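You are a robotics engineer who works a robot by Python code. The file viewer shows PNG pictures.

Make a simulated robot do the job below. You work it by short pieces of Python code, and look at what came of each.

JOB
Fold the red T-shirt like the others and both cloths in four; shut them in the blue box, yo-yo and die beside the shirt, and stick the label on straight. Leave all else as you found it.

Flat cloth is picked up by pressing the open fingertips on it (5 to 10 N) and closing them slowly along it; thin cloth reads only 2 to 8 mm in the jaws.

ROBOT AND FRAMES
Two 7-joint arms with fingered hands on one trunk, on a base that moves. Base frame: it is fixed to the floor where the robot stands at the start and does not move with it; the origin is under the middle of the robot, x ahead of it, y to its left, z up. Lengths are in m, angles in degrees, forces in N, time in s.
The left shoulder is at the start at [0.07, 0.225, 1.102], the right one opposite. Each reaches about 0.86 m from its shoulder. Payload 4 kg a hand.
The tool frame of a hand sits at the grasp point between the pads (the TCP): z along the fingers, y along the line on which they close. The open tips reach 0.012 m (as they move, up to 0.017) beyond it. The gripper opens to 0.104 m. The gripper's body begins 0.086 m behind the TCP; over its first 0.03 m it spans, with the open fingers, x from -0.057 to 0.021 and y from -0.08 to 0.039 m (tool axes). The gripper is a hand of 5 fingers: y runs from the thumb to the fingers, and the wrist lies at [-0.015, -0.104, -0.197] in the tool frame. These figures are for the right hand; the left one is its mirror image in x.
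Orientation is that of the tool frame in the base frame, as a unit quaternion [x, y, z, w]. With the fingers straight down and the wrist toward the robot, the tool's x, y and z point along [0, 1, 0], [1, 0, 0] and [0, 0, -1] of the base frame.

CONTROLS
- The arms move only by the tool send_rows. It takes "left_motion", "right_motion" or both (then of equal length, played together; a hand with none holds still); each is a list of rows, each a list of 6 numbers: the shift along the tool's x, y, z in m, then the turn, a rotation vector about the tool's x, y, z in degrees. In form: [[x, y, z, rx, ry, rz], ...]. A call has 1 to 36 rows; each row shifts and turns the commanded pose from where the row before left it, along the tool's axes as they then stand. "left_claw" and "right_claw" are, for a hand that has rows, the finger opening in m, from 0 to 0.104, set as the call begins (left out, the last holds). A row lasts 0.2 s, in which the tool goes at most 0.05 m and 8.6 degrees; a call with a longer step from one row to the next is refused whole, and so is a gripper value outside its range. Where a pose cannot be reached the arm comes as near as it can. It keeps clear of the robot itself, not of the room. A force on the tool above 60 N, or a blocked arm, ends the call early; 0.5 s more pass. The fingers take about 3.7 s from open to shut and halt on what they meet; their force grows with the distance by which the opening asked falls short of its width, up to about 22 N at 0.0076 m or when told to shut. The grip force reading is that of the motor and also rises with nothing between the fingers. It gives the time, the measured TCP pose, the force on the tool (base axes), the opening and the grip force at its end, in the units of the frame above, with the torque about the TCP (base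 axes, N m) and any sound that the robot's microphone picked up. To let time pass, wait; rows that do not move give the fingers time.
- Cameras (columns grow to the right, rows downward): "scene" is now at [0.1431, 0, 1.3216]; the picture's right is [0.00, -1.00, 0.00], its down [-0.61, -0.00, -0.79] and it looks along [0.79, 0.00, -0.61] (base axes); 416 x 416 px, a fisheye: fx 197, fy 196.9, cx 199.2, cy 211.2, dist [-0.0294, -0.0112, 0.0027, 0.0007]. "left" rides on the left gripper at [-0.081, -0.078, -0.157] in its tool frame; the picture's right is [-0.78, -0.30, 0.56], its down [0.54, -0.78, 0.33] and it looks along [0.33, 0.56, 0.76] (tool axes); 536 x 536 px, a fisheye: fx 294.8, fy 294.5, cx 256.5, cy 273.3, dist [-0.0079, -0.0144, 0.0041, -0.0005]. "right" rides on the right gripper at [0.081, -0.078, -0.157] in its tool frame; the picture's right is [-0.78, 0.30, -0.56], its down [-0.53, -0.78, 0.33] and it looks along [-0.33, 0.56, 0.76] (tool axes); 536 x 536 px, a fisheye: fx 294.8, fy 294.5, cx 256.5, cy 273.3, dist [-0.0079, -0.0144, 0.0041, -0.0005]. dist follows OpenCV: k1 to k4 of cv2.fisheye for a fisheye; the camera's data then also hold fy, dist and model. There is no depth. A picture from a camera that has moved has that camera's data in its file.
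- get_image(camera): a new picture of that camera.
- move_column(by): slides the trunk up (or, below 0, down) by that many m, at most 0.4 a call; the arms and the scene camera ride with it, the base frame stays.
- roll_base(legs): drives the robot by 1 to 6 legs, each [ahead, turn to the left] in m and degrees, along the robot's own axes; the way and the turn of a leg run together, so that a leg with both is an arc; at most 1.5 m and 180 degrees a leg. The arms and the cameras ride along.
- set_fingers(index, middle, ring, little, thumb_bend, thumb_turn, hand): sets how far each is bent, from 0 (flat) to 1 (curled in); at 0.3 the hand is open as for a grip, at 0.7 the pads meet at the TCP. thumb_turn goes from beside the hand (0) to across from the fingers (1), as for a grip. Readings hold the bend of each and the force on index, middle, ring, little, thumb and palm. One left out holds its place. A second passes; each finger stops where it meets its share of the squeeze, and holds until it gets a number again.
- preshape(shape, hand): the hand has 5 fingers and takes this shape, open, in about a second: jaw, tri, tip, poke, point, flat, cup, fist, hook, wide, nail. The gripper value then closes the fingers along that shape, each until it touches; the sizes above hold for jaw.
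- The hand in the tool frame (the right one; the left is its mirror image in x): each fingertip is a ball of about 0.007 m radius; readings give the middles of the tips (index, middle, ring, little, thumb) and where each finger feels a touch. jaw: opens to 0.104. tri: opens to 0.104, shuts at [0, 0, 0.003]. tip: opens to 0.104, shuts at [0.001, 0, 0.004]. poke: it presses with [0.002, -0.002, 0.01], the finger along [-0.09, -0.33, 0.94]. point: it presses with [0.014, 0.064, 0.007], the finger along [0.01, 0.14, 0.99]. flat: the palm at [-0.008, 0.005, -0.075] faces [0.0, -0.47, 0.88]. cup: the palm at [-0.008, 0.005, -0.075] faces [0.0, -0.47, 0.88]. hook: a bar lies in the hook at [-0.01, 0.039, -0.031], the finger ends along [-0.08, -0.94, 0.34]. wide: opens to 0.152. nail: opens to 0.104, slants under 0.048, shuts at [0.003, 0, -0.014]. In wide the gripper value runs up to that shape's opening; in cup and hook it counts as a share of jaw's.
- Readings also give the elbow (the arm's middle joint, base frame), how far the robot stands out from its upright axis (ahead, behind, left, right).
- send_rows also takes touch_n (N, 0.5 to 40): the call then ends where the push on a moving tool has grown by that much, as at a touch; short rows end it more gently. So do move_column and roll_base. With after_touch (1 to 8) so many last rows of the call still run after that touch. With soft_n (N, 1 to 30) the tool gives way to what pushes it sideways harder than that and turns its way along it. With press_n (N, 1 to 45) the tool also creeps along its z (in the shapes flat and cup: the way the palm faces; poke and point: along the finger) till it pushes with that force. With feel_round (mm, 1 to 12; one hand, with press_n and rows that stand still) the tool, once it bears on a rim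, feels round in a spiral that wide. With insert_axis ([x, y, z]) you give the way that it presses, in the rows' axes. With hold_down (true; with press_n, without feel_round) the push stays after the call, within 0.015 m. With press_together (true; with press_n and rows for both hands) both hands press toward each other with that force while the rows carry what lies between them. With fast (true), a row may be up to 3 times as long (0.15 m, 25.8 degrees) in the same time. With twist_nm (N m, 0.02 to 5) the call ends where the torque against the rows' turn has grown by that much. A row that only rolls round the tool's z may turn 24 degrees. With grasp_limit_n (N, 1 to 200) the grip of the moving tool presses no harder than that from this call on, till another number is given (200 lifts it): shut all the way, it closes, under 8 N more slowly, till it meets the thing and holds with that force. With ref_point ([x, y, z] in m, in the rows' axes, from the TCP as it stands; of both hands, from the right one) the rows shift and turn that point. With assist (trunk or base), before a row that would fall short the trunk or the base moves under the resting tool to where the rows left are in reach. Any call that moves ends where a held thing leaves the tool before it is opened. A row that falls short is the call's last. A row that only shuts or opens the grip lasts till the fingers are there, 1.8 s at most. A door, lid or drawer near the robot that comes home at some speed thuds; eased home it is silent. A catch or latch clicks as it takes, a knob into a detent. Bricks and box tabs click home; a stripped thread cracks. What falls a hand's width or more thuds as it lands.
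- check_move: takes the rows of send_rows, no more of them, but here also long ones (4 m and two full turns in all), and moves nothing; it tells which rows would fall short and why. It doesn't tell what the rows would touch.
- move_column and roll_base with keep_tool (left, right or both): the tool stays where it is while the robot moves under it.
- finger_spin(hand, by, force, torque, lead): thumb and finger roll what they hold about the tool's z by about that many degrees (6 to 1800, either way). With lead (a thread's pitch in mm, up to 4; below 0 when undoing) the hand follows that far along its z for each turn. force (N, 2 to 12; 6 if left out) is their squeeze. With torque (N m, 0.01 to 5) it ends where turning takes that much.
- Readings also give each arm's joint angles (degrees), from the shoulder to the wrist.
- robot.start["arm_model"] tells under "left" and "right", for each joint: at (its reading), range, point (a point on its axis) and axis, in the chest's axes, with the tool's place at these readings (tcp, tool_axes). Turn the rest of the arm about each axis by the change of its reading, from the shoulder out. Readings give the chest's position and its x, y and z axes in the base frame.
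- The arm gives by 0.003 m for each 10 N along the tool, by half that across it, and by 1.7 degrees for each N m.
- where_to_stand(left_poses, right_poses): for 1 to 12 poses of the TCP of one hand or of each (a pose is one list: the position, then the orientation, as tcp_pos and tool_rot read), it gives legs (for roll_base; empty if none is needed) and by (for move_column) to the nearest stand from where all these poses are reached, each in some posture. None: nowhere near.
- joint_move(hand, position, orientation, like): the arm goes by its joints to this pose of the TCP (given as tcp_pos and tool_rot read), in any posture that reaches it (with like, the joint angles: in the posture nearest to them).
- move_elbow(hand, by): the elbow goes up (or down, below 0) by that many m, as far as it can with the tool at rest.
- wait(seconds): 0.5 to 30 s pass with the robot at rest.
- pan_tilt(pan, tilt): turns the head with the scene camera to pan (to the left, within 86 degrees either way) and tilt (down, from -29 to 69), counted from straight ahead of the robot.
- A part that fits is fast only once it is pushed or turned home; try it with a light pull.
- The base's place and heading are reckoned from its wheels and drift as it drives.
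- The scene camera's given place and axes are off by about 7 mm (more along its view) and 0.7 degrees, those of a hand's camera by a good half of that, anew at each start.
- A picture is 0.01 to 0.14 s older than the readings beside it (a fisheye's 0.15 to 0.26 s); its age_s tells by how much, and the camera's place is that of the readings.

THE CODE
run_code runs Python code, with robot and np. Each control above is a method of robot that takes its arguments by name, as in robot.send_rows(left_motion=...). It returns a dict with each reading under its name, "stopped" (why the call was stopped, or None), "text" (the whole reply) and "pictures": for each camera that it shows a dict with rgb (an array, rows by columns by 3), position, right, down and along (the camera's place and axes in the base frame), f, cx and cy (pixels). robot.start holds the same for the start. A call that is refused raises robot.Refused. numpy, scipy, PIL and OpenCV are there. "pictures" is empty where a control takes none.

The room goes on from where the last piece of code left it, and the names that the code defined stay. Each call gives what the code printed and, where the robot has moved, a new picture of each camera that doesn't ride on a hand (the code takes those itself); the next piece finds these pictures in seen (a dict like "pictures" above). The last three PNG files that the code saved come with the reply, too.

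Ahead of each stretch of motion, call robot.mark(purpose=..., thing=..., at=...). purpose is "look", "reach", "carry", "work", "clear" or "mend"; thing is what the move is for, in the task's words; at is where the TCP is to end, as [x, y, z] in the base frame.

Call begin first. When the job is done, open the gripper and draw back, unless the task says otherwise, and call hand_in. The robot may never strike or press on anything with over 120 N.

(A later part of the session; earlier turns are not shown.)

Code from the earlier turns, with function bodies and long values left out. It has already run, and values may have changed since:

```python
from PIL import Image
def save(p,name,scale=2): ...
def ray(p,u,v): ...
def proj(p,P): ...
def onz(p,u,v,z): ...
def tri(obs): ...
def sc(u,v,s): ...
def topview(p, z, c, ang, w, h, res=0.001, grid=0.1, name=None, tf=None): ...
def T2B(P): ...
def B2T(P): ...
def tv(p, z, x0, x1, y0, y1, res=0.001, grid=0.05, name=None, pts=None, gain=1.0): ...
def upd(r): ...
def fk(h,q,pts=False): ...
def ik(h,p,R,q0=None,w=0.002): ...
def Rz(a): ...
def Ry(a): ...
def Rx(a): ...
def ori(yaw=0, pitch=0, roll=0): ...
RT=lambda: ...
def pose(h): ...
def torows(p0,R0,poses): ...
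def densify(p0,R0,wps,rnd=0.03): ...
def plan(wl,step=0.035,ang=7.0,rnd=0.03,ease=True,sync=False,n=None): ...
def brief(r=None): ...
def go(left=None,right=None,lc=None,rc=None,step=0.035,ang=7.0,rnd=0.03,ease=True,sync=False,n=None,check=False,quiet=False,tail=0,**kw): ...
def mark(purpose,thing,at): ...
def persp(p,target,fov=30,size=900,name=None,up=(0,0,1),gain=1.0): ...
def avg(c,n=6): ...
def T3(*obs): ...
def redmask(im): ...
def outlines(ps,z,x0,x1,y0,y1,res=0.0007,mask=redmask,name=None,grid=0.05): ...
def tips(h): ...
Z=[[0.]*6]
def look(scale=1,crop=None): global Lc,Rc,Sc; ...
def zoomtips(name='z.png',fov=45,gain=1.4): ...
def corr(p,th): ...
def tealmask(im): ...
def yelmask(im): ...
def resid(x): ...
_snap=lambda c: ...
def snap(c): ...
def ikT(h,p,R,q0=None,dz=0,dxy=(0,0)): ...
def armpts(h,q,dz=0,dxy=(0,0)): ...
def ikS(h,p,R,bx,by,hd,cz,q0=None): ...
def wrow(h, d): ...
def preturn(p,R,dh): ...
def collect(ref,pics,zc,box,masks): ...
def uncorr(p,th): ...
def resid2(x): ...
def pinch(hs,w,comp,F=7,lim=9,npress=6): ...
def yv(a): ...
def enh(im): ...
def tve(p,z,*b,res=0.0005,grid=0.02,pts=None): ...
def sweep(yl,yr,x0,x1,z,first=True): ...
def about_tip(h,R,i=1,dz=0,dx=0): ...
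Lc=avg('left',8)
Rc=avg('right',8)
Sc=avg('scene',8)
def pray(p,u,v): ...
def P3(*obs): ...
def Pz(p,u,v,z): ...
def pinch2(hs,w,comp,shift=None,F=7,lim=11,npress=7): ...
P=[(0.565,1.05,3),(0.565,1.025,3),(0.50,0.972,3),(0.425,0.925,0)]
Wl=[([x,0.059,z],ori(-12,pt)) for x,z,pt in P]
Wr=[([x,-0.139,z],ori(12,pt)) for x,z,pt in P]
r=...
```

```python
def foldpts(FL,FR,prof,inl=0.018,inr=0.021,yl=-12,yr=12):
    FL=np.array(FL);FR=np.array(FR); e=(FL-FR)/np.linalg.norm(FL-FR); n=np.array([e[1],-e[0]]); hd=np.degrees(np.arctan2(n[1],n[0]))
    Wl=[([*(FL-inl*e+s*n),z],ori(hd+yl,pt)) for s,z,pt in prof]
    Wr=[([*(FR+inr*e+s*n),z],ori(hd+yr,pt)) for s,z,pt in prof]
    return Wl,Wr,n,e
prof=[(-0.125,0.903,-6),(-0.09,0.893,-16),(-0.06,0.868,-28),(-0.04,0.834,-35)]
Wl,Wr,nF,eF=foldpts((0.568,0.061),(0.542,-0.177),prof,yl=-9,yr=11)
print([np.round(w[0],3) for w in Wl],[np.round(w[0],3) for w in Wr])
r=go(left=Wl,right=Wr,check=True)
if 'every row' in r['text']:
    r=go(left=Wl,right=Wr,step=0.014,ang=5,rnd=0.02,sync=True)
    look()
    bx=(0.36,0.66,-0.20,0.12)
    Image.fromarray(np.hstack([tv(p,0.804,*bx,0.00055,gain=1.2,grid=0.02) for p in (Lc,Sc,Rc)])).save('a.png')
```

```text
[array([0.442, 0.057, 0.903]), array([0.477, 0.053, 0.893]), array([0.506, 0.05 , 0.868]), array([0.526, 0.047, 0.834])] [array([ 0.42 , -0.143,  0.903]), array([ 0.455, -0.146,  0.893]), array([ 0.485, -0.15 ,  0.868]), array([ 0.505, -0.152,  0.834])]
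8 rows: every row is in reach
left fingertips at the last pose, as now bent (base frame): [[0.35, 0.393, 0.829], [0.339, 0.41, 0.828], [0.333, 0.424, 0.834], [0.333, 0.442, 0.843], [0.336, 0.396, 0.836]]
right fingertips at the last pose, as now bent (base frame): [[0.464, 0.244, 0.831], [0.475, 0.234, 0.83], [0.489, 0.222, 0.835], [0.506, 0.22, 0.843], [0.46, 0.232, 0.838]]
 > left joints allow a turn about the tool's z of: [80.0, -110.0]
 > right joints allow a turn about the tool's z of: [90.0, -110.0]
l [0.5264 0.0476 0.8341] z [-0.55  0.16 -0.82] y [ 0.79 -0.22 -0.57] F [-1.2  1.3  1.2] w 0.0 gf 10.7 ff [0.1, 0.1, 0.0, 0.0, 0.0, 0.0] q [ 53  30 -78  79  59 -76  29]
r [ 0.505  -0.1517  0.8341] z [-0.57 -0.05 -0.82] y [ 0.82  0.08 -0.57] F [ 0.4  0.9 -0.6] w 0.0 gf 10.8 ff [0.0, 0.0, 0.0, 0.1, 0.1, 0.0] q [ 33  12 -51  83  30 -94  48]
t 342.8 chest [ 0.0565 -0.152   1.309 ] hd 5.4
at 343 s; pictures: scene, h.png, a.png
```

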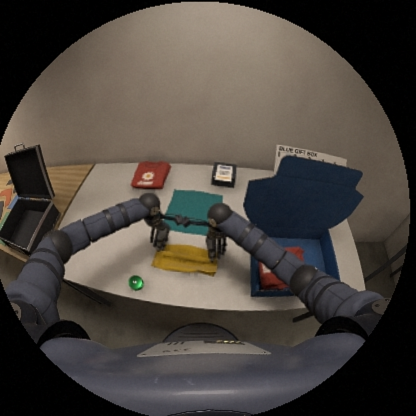

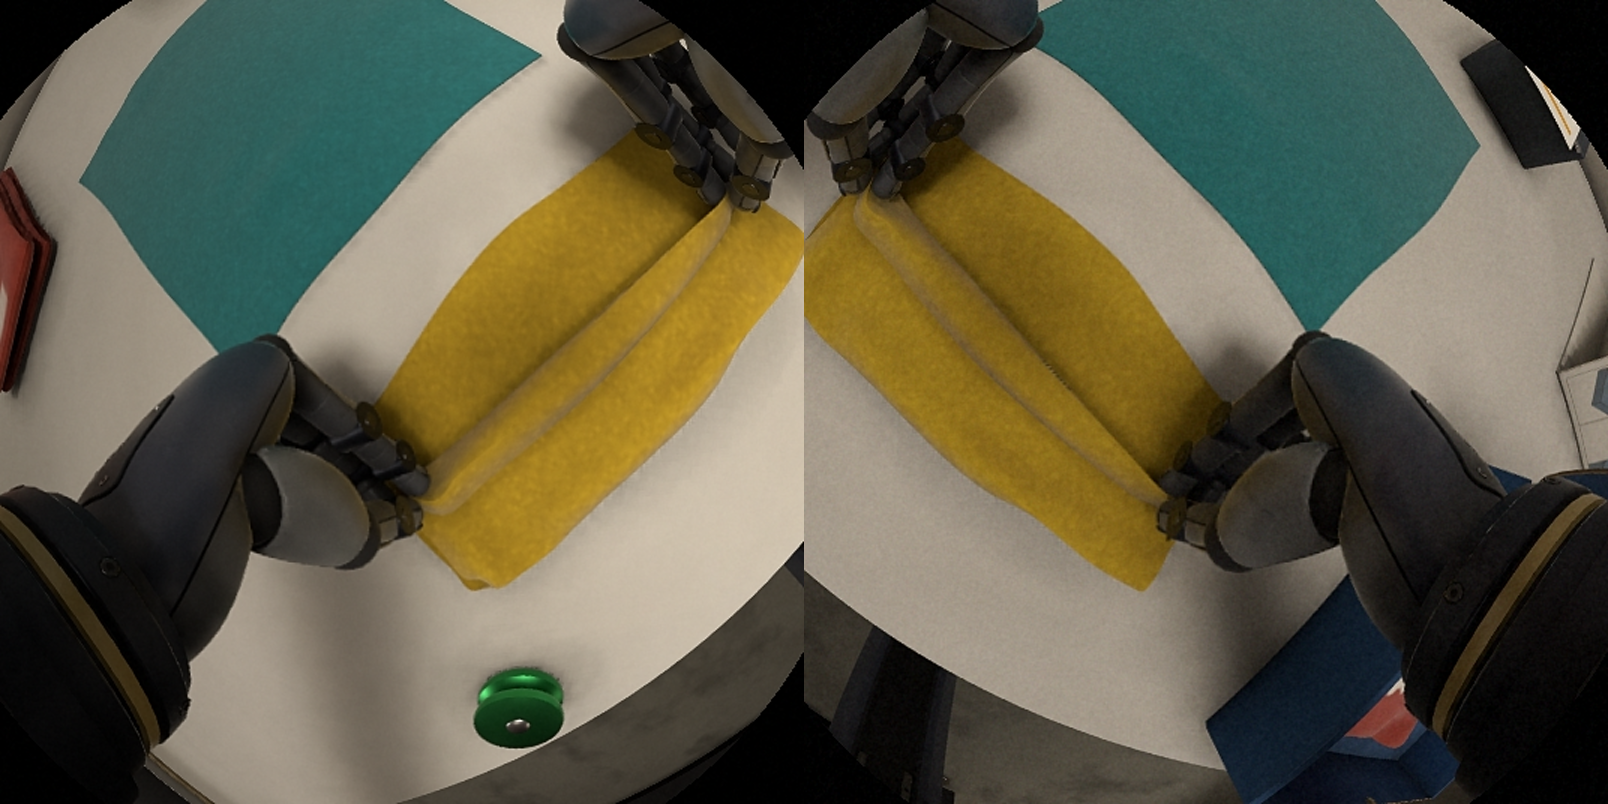

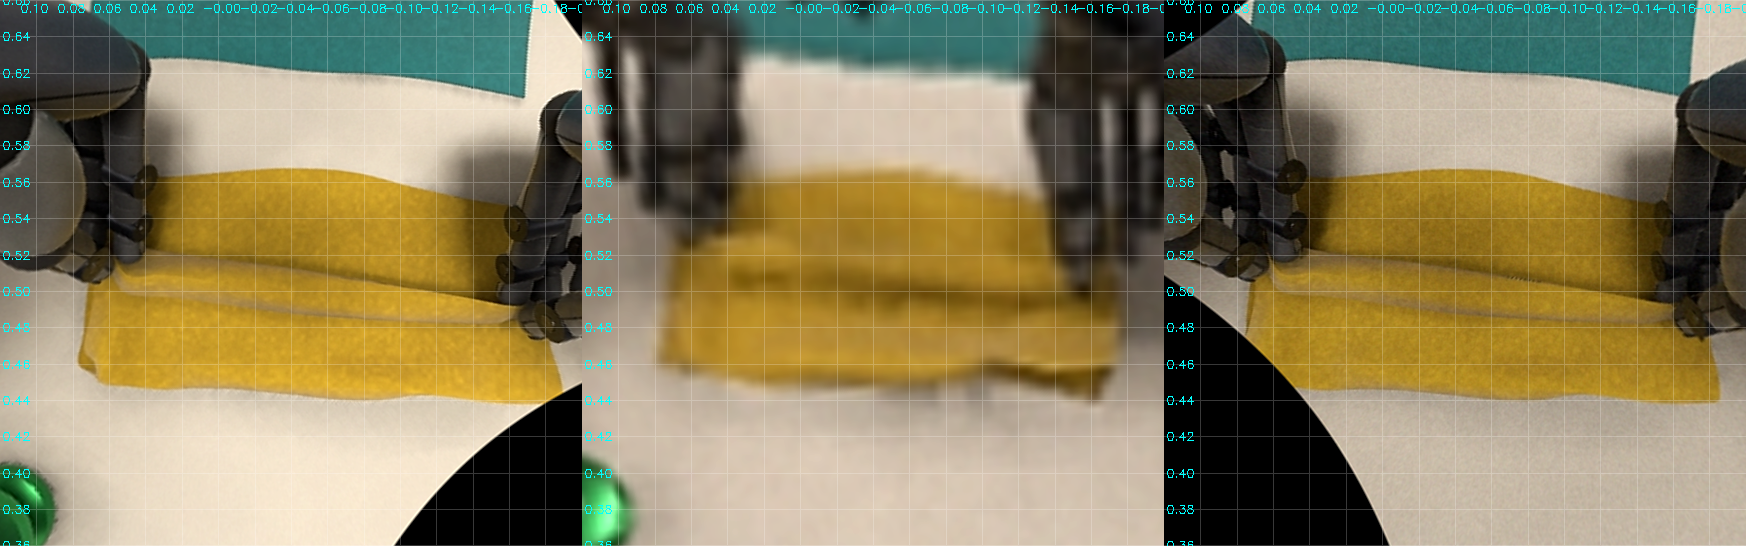

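```python
pl,Rl=pose('left'); pr,Rr=pose('right'); n3=np.r_[nF,0]
go(left=[(pl+[0,0,-0.006],None)],right=[(pr-0.004*n3+[0,0,-0.006],None)],n=2,quiet=True)
upd(robot.send_rows(left_motion=Z*3,right_motion=Z*3,left_claw=0.022,right_claw=0.022))
pl,Rl=pose('left'); pr,Rr=pose('right')
hd=np.degrees(np.arctan2(nF[1],nF[0]))
mark('clear','yellow cloth',pl+0.06*n3+[0,0,0.05])
Wl=[(pl+0.03*n3+[0,0,-0.001],ori(hd-9,-25)),(pl+0.06*n3+[0,0,0.0],ori(hd-9,-12)),(pl+0.075*n3+[0,0.01,0.04],ori(hd-9,-8))]
Wr=[(pr+0.03*n3+[0,0,-0.001],ori(hd+11,-25)),(pr+0.06*n3+[0,0,0.0],ori(hd+11,-12)),(pr+0.075*n3+[0,0,0.04],ori(hd+14,-8))]
r=go(left=Wl,right=Wr,step=0.012,ang=5,rnd=0.012,sync=True)
look()
bx=(0.36,0.66,-0.20,0.12)
Image.fromarray(np.hstack([tv(p,0.804,*bx,0.00055,gain=1.2,grid=0.02) for p in (Lc,Sc,Rc)])).save('a.png')
```

```text
STOPPED stopped in row 4 (left hand): the held thing left the tool; the commanded pose is now the measured one
 > left joints allow a turn about the tool's z of: [80.0, -110.0]
 > right joints allow a turn about the tool's z of: [90.0, -110.0]
 > stopped in row 4 (left hand): the held thing left the tool; the commanded pose is now the measured one
l [0.5524 0.0453 0.8278] z [-0.43  0.12 -0.89] y [ 0.86 -0.24 -0.45] F [-0.9  1.5  1.8] w 0.0191 gf 0.1 ff [0.0, 0.1, 0.0, 0.0, 0.1, 0.1] q [ 52  31 -77  80  54 -68  29]
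r [ 0.5267 -0.1536  0.8277] z [-0.44 -0.04 -0.9 ] y [ 0.89  0.07 -0.44] F [-0.1  0.1  0. ] w 0.0229 gf 0.1 ff [0.1, 0.0, 0.1, 0.0, 0.0, 0.0] q [ 32  14 -52  86  25 -88  49]
t 346.6 chest [ 0.0564 -0.1519  1.309 ] hd 5.4
at 347 s; pictures: scene, h.png, a.png
```

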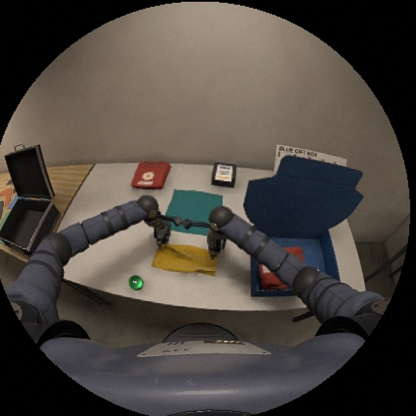

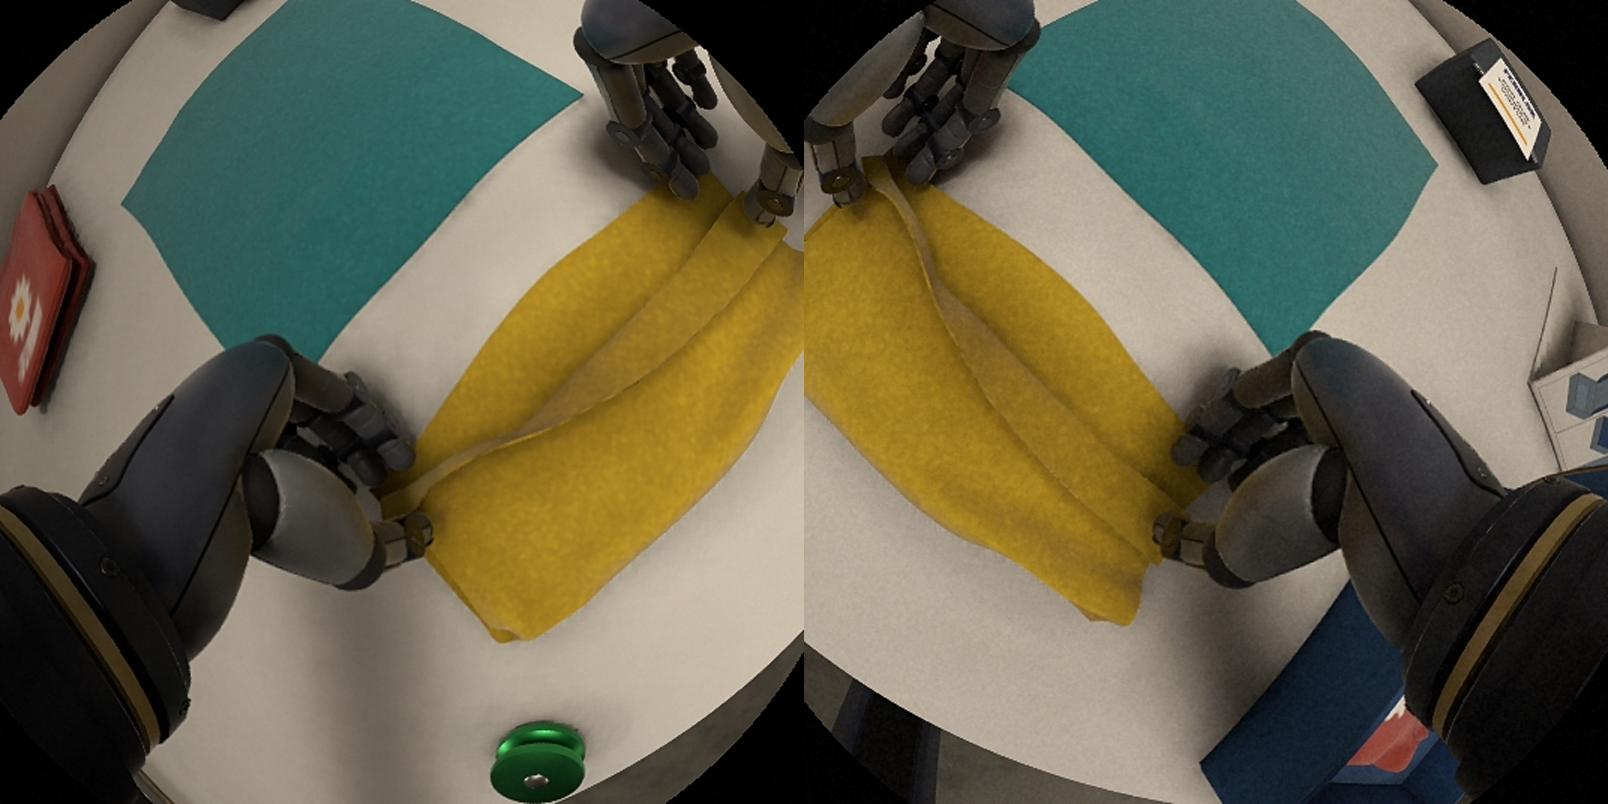

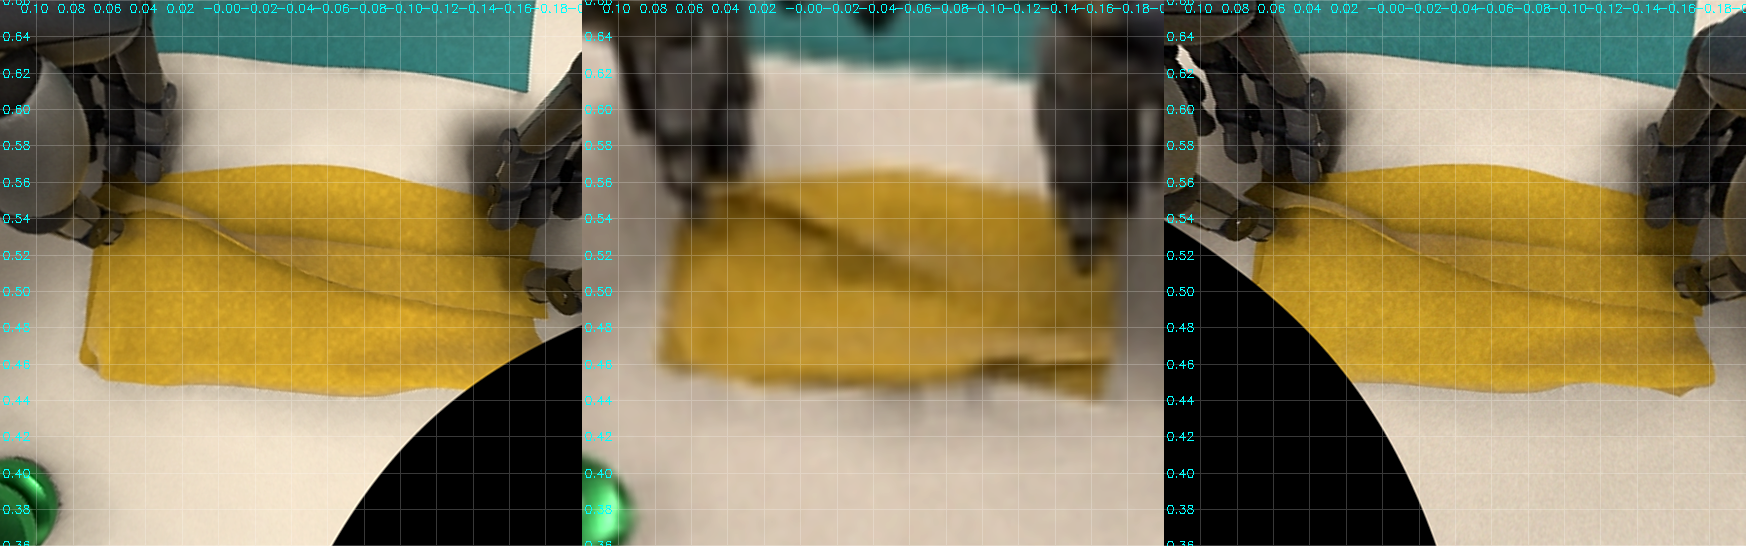

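```python
pl,Rl=pose('left')
Wl=[(pl+0.02*n3+[0,-0.003,-0.004],ori(hd-9,-12)),(pl+0.042*n3+[0,-0.003,-0.007],ori(hd-9,-3))]
r=go(left=Wl,step=0.010,ang=5,rnd=0.012)
look()
print(tips('left')[[0,1,4]],tips('right')[[0,1,4]])
Image.fromarray(np.hstack([tv(p,0.804,*bx,0.00055,gain=1.2,grid=0.02) for p in (Lc,Sc,Rc)])).save('a.png')
```

```text
> left joints allow a turn about the tool's z of: [100.0, -140.0]
l [0.5945 0.0377 0.8207] z [-0.05  0.01 -1.  ] y [ 0.96 -0.26 -0.05] F [-0.7  1.3  0.4] w 0.0191 gf 0.0 ff [0.1, 0.0, 0.1, 0.1, 0.1, 0.0] q [ 44  36 -74  86  32 -47  40]
r [ 0.5268 -0.1535  0.8276] z [-0.44 -0.04 -0.9 ] y [ 0.89  0.07 -0.45] F [-0.2  0.1 -0.1] w 0.0229 gf 0.1 ff [0.1, 0.1, 0.0, 0.0, 0.0, 0.0] q [ 32  14 -52  86  25 -88  49]
t 348.6 chest [ 0.0565 -0.1518  1.309 ] hd 5.4
[[0.6101 0.0271 0.8156]
 [0.6146 0.0435 0.8156]
 [0.5762 0.0421 0.8188]] [[ 0.5406 -0.1468  0.8161]
 [ 0.5414 -0.1635  0.8156]
 [ 0.509  -0.1549  0.8338]]
at 349 s; pictures: scene, h.png, a.png
```

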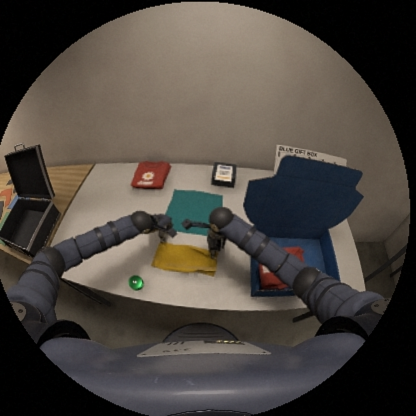

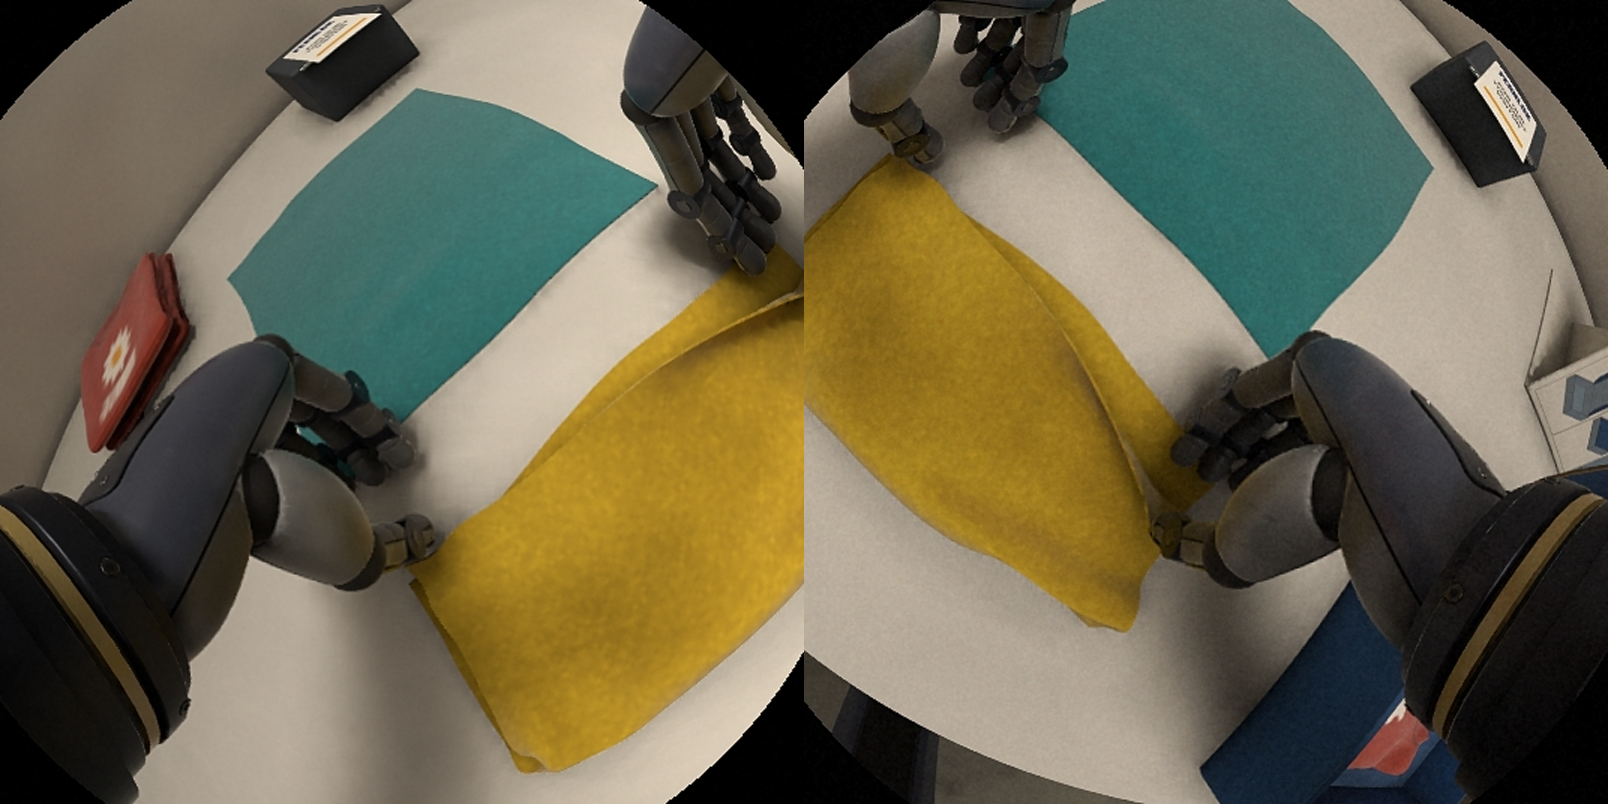

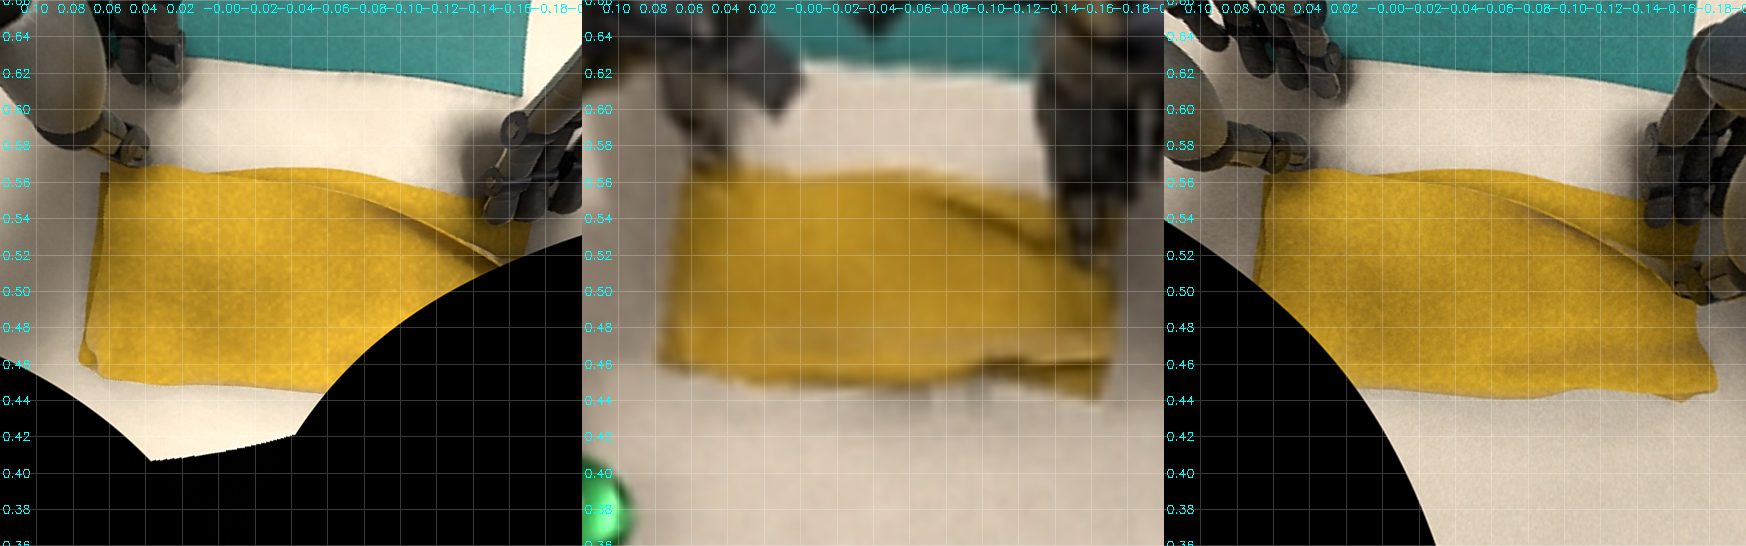

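```python
pl,Rl=pose('left'); pr,Rr=pose('right')
Wl=[(pl+[0.004,0.005,0.02],None),(pl+[0.012,0.025,0.05],ori(-15,0)),([0.61,0.085,0.89],ori(-15,3))]
Wr=[(pr+0.022*n3+[0,0,-0.001],ori(hd+11,-14)),(pr+0.05*n3+[0,0,-0.003],ori(hd+11,-4)),(pr+0.058*n3+[0,0,0.03],ori(hd+16,0))]
r=go(left=Wl,right=Wr,step=0.012,ang=5,rnd=0.012)
look()
Image.fromarray(np.hstack([tv(p,0.804,*bx,0.00055,gain=1.2,grid=0.02) for p in (Lc,Sc,Rc)])).save('a.png')
```

```text
> left joints allow a turn about the tool's z of: [170.0, -170.0]
 > right joints allow a turn about the tool's z of: [80.0, -200.0]
l [0.6096 0.0848 0.8902] z [ 0.05 -0.01 -1.  ] y [ 0.96 -0.26  0.05] F [ 1.4 -1.5  0.8] w 0.0191 gf 0.1 ff [0.0, 0.0, 0.1, 0.0, 0.1, 0.0] q [ 47  46 -71  95  36 -46  38]
r [ 0.584  -0.1595  0.8578] z [ 0. -0. -1.] y [0.99 0.17 0.  ] F [-1.   0.1 -0.5] w 0.0229 gf 0.0 ff [0.0, 0.1, 0.0, 0.0, 0.0, 0.0] q [ 29  20 -56  96   6 -73  53]
t 351.1 chest [ 0.0564 -0.1519  1.3092] hd 5.4
at 351 s; pictures: scene, h.png, a.png
```

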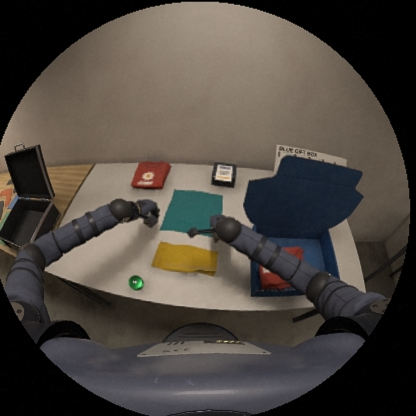

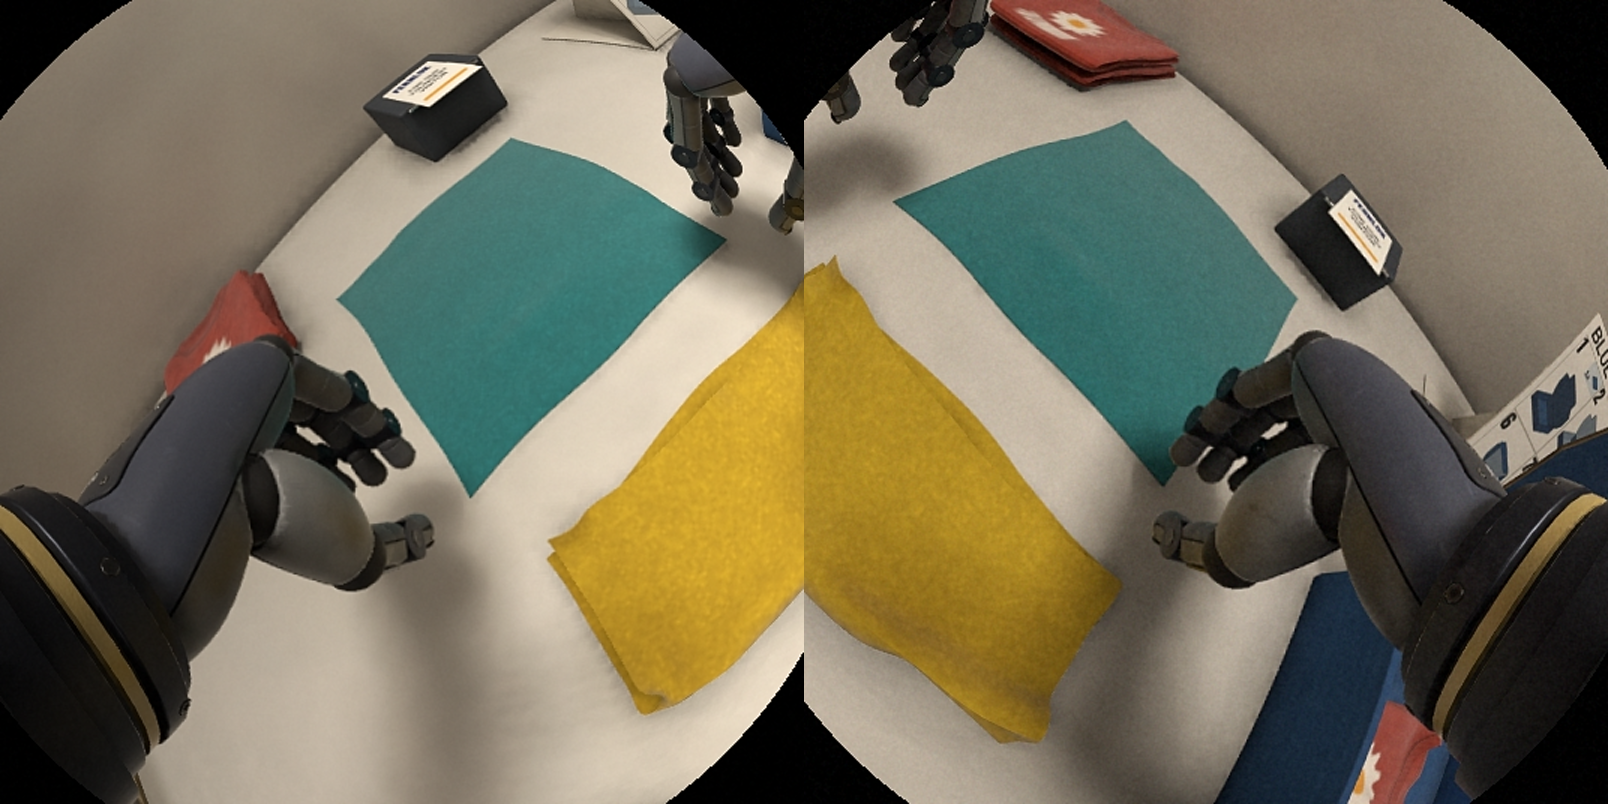

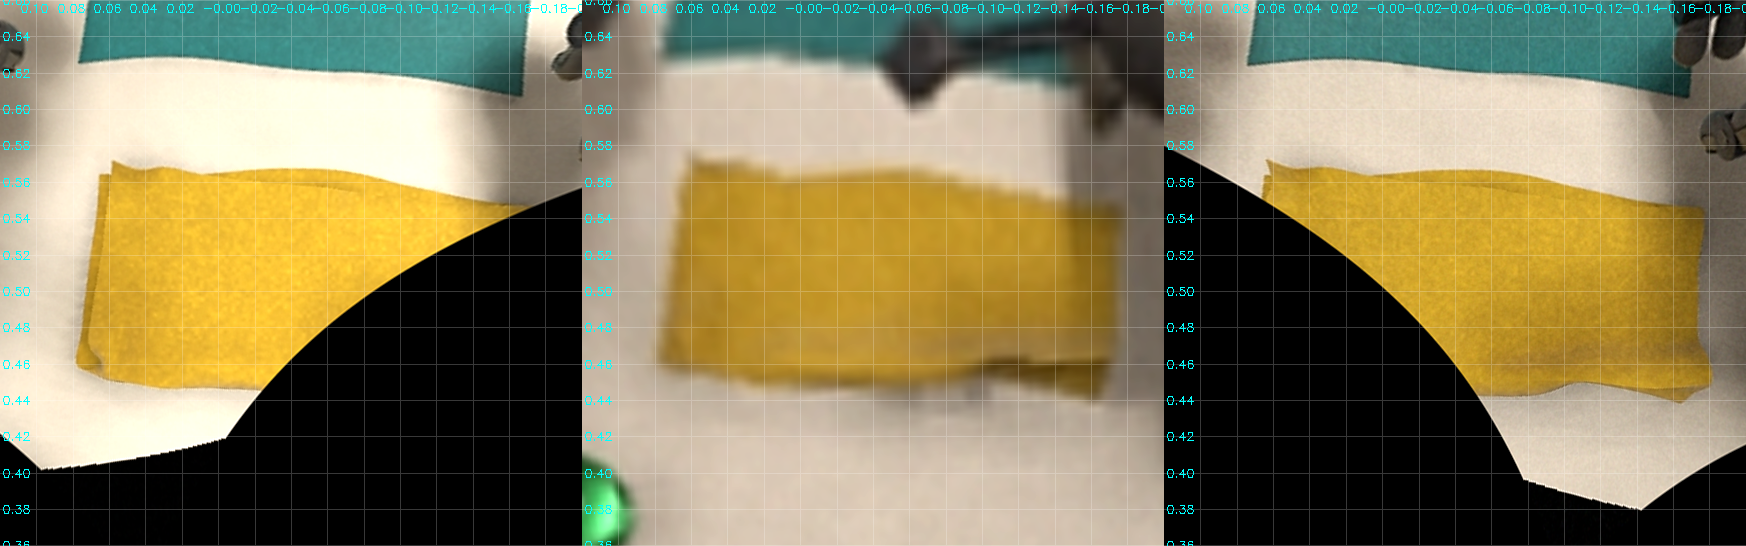

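```python
Wr=[([0.555,-0.125,0.875],ori(40,1)),([0.51,-0.06,0.86],ori(80,1.3)),([0.503,-0.051,0.828],ori(85,1.3))]
Wl=[([0.63,0.105,0.875],ori(-15,2))]
r=go(left=Wl,right=Wr,check=True)
if 'every row' in r['text']:
    mark('reach','yellow cloth: middle of the strip',[0.503,-0.051,0.814])
    r=go(left=Wl,right=Wr,step=0.025,rnd=0.025,rc=0.052,lc=0.048)
    look(); zoomtips()
    print(tips('right')[[0,1,2,4]])
    Image.fromarray(np.hstack([tv(p,0.804,*bx,0.00055,gain=1.2,grid=0.02,pts=tips('right')[[0,1,4]]) for p in (Lc,Sc,Rc)])).save('a.png')
```

```text
13 rows: every row is in reach
left fingertips at the last pose, as now bent (base frame): [[0.4, 0.517, 0.872], [0.391, 0.532, 0.872], [0.383, 0.547, 0.875], [0.377, 0.56, 0.888], [0.364, 0.505, 0.872]]
right fingertips at the last pose, as now bent (base frame): [[0.382, 0.323, 0.825], [0.395, 0.333, 0.825], [0.407, 0.345, 0.829], [0.418, 0.356, 0.841], [0.41, 0.298, 0.825]]
 > left joints allow a turn about the tool's z of: [100.0, -160.0]
 > right joints allow a turn about the tool's z of: [100.0, -100.0]
l [0.6303 0.105  0.8754] z [ 0.04 -0.01 -1.  ] y [ 0.97 -0.26  0.04] F [ 0.1 -1.1  1.6] w 0.0464 gf 0.1 ff [0.1, 0.0, 0.1, 0.0, 0.1, 0.0] q [ 48  44 -72  87  41 -42  32]
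r [ 0.5033 -0.051   0.8283] z [-0.    0.02 -1.  ] y [0.08 1.   0.02] F [-0.3 -0.6  0.2] w 0.0516 gf 0.1 ff [0.0, 0.1, 0.0, 0.0, 0.1, 0.0] q [ 44  19 -77  83  64 -45 -25]
t 354.2 chest [ 0.0563 -0.1518  1.3092] hd 5.4
[[ 0.5001 -0.0176  0.8248]
 [ 0.5166 -0.0189  0.825 ]
 [ 0.5338 -0.0198  0.8291]
 [ 0.5008 -0.0848  0.8244]]
at 354 s; pictures: scene, h.png, z.png, a.png
```

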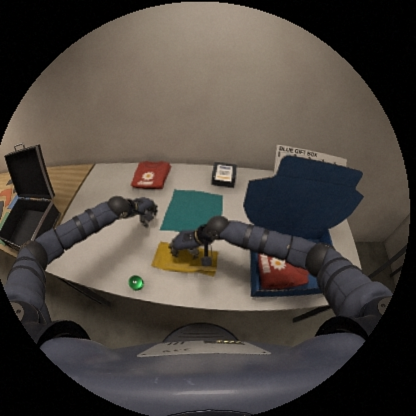

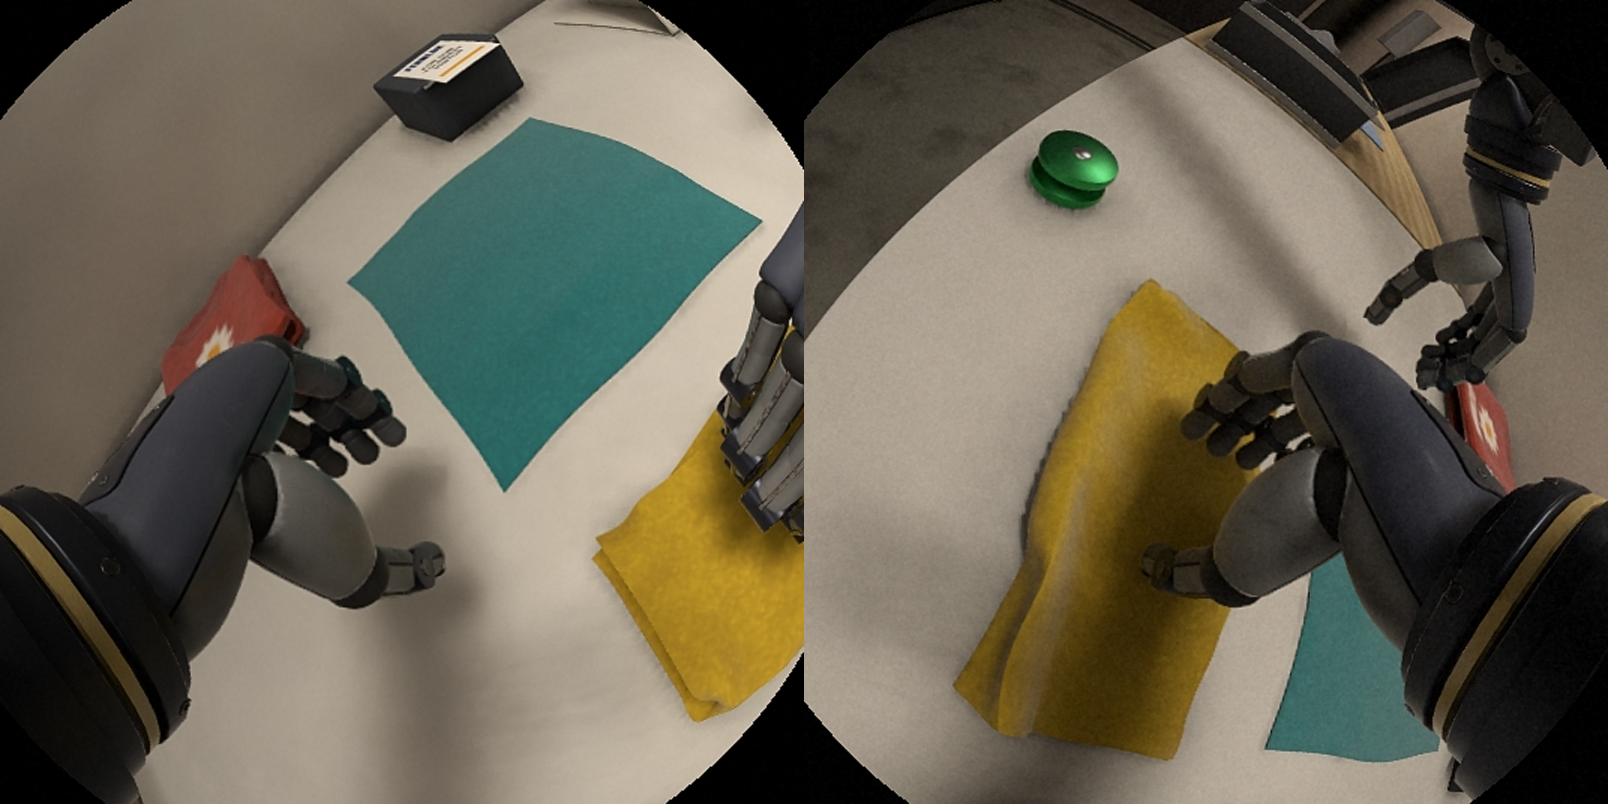

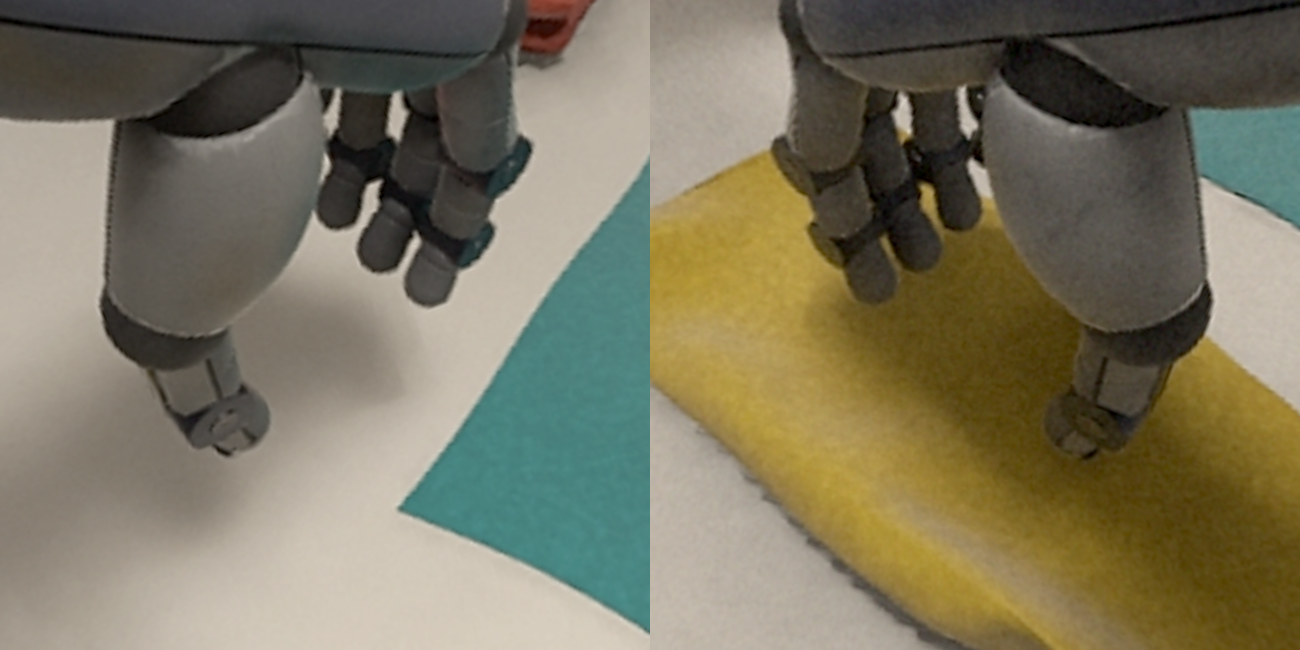

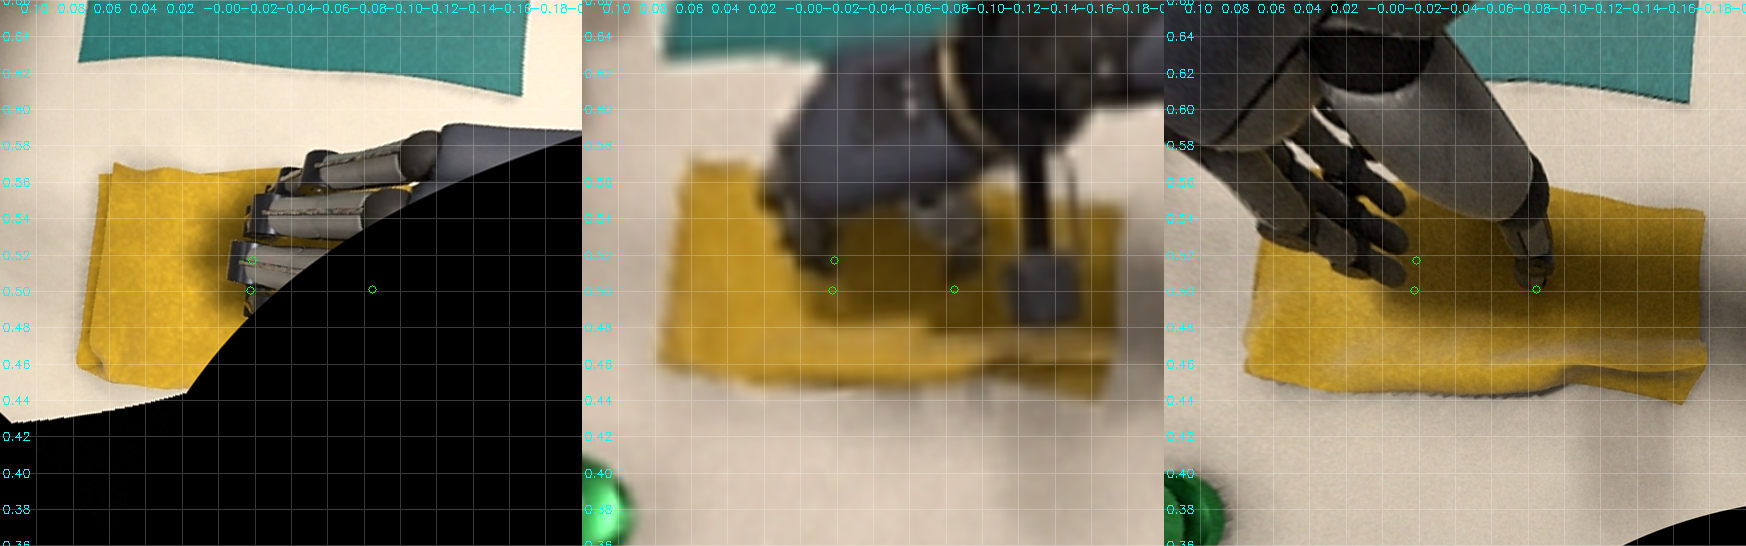

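```python
pinch2(['right'],0.052,{'right':[0,0,0]},shift={'right':[0.002,0.001,-0.008]},F=8,lim=12,npress=7)
look(); zoomtips()
Image.fromarray(np.hstack([tv(p,0.804,*bx,0.00055,gain=1.2,grid=0.02) for p in (Lc,Sc,Rc)])).save('a.png')
```

```text
right pressed [ 0.506  -0.0497  0.8133] [0.2, -1.0, 9.7] [[0.5029, -0.0162, 0.8097], [0.5194, -0.0176, 0.8099], [0.5042, -0.0846, 0.8101]]
 > left_mean force: [1.38, -0.23, 1.06]
 > right_mean force: [-0.01, -1.79, 7.82]
 > right joints allow a turn about the tool's z of: [100.0, -90.0]
l [0.6301 0.1044 0.8755] z [ 0.04 -0.01 -1.  ] y [ 0.97 -0.26  0.04] F [ 0.2 -0.5  0.7] w 0.0464 gf 0.1 ff [0.0, 0.0, 0.0, 0.0, 0.0, 0.0] q [ 48  44 -72  88  41 -42  33]
r [ 0.5054 -0.0497  0.8137] z [ 0.    0.02 -1.  ] y [0.08 1.   0.02] F [-0.5  0.1  6.7] w 0.0 gf 12.3 ff [0.1, 0.0, 0.1, 0.0, 0.0, 0.0] q [ 44  18 -77  80  64 -44 -28]
t 360.9 chest [ 0.0559 -0.152   1.3091] hd 5.4
right [[0.0046, 0.0027, 0.0042], [-0.0114, -0.0006, 0.0038], [-0.001, -0.0118, 0.0041]]
at 361 s; pictures: scene, h.png, z.png, a.png
```

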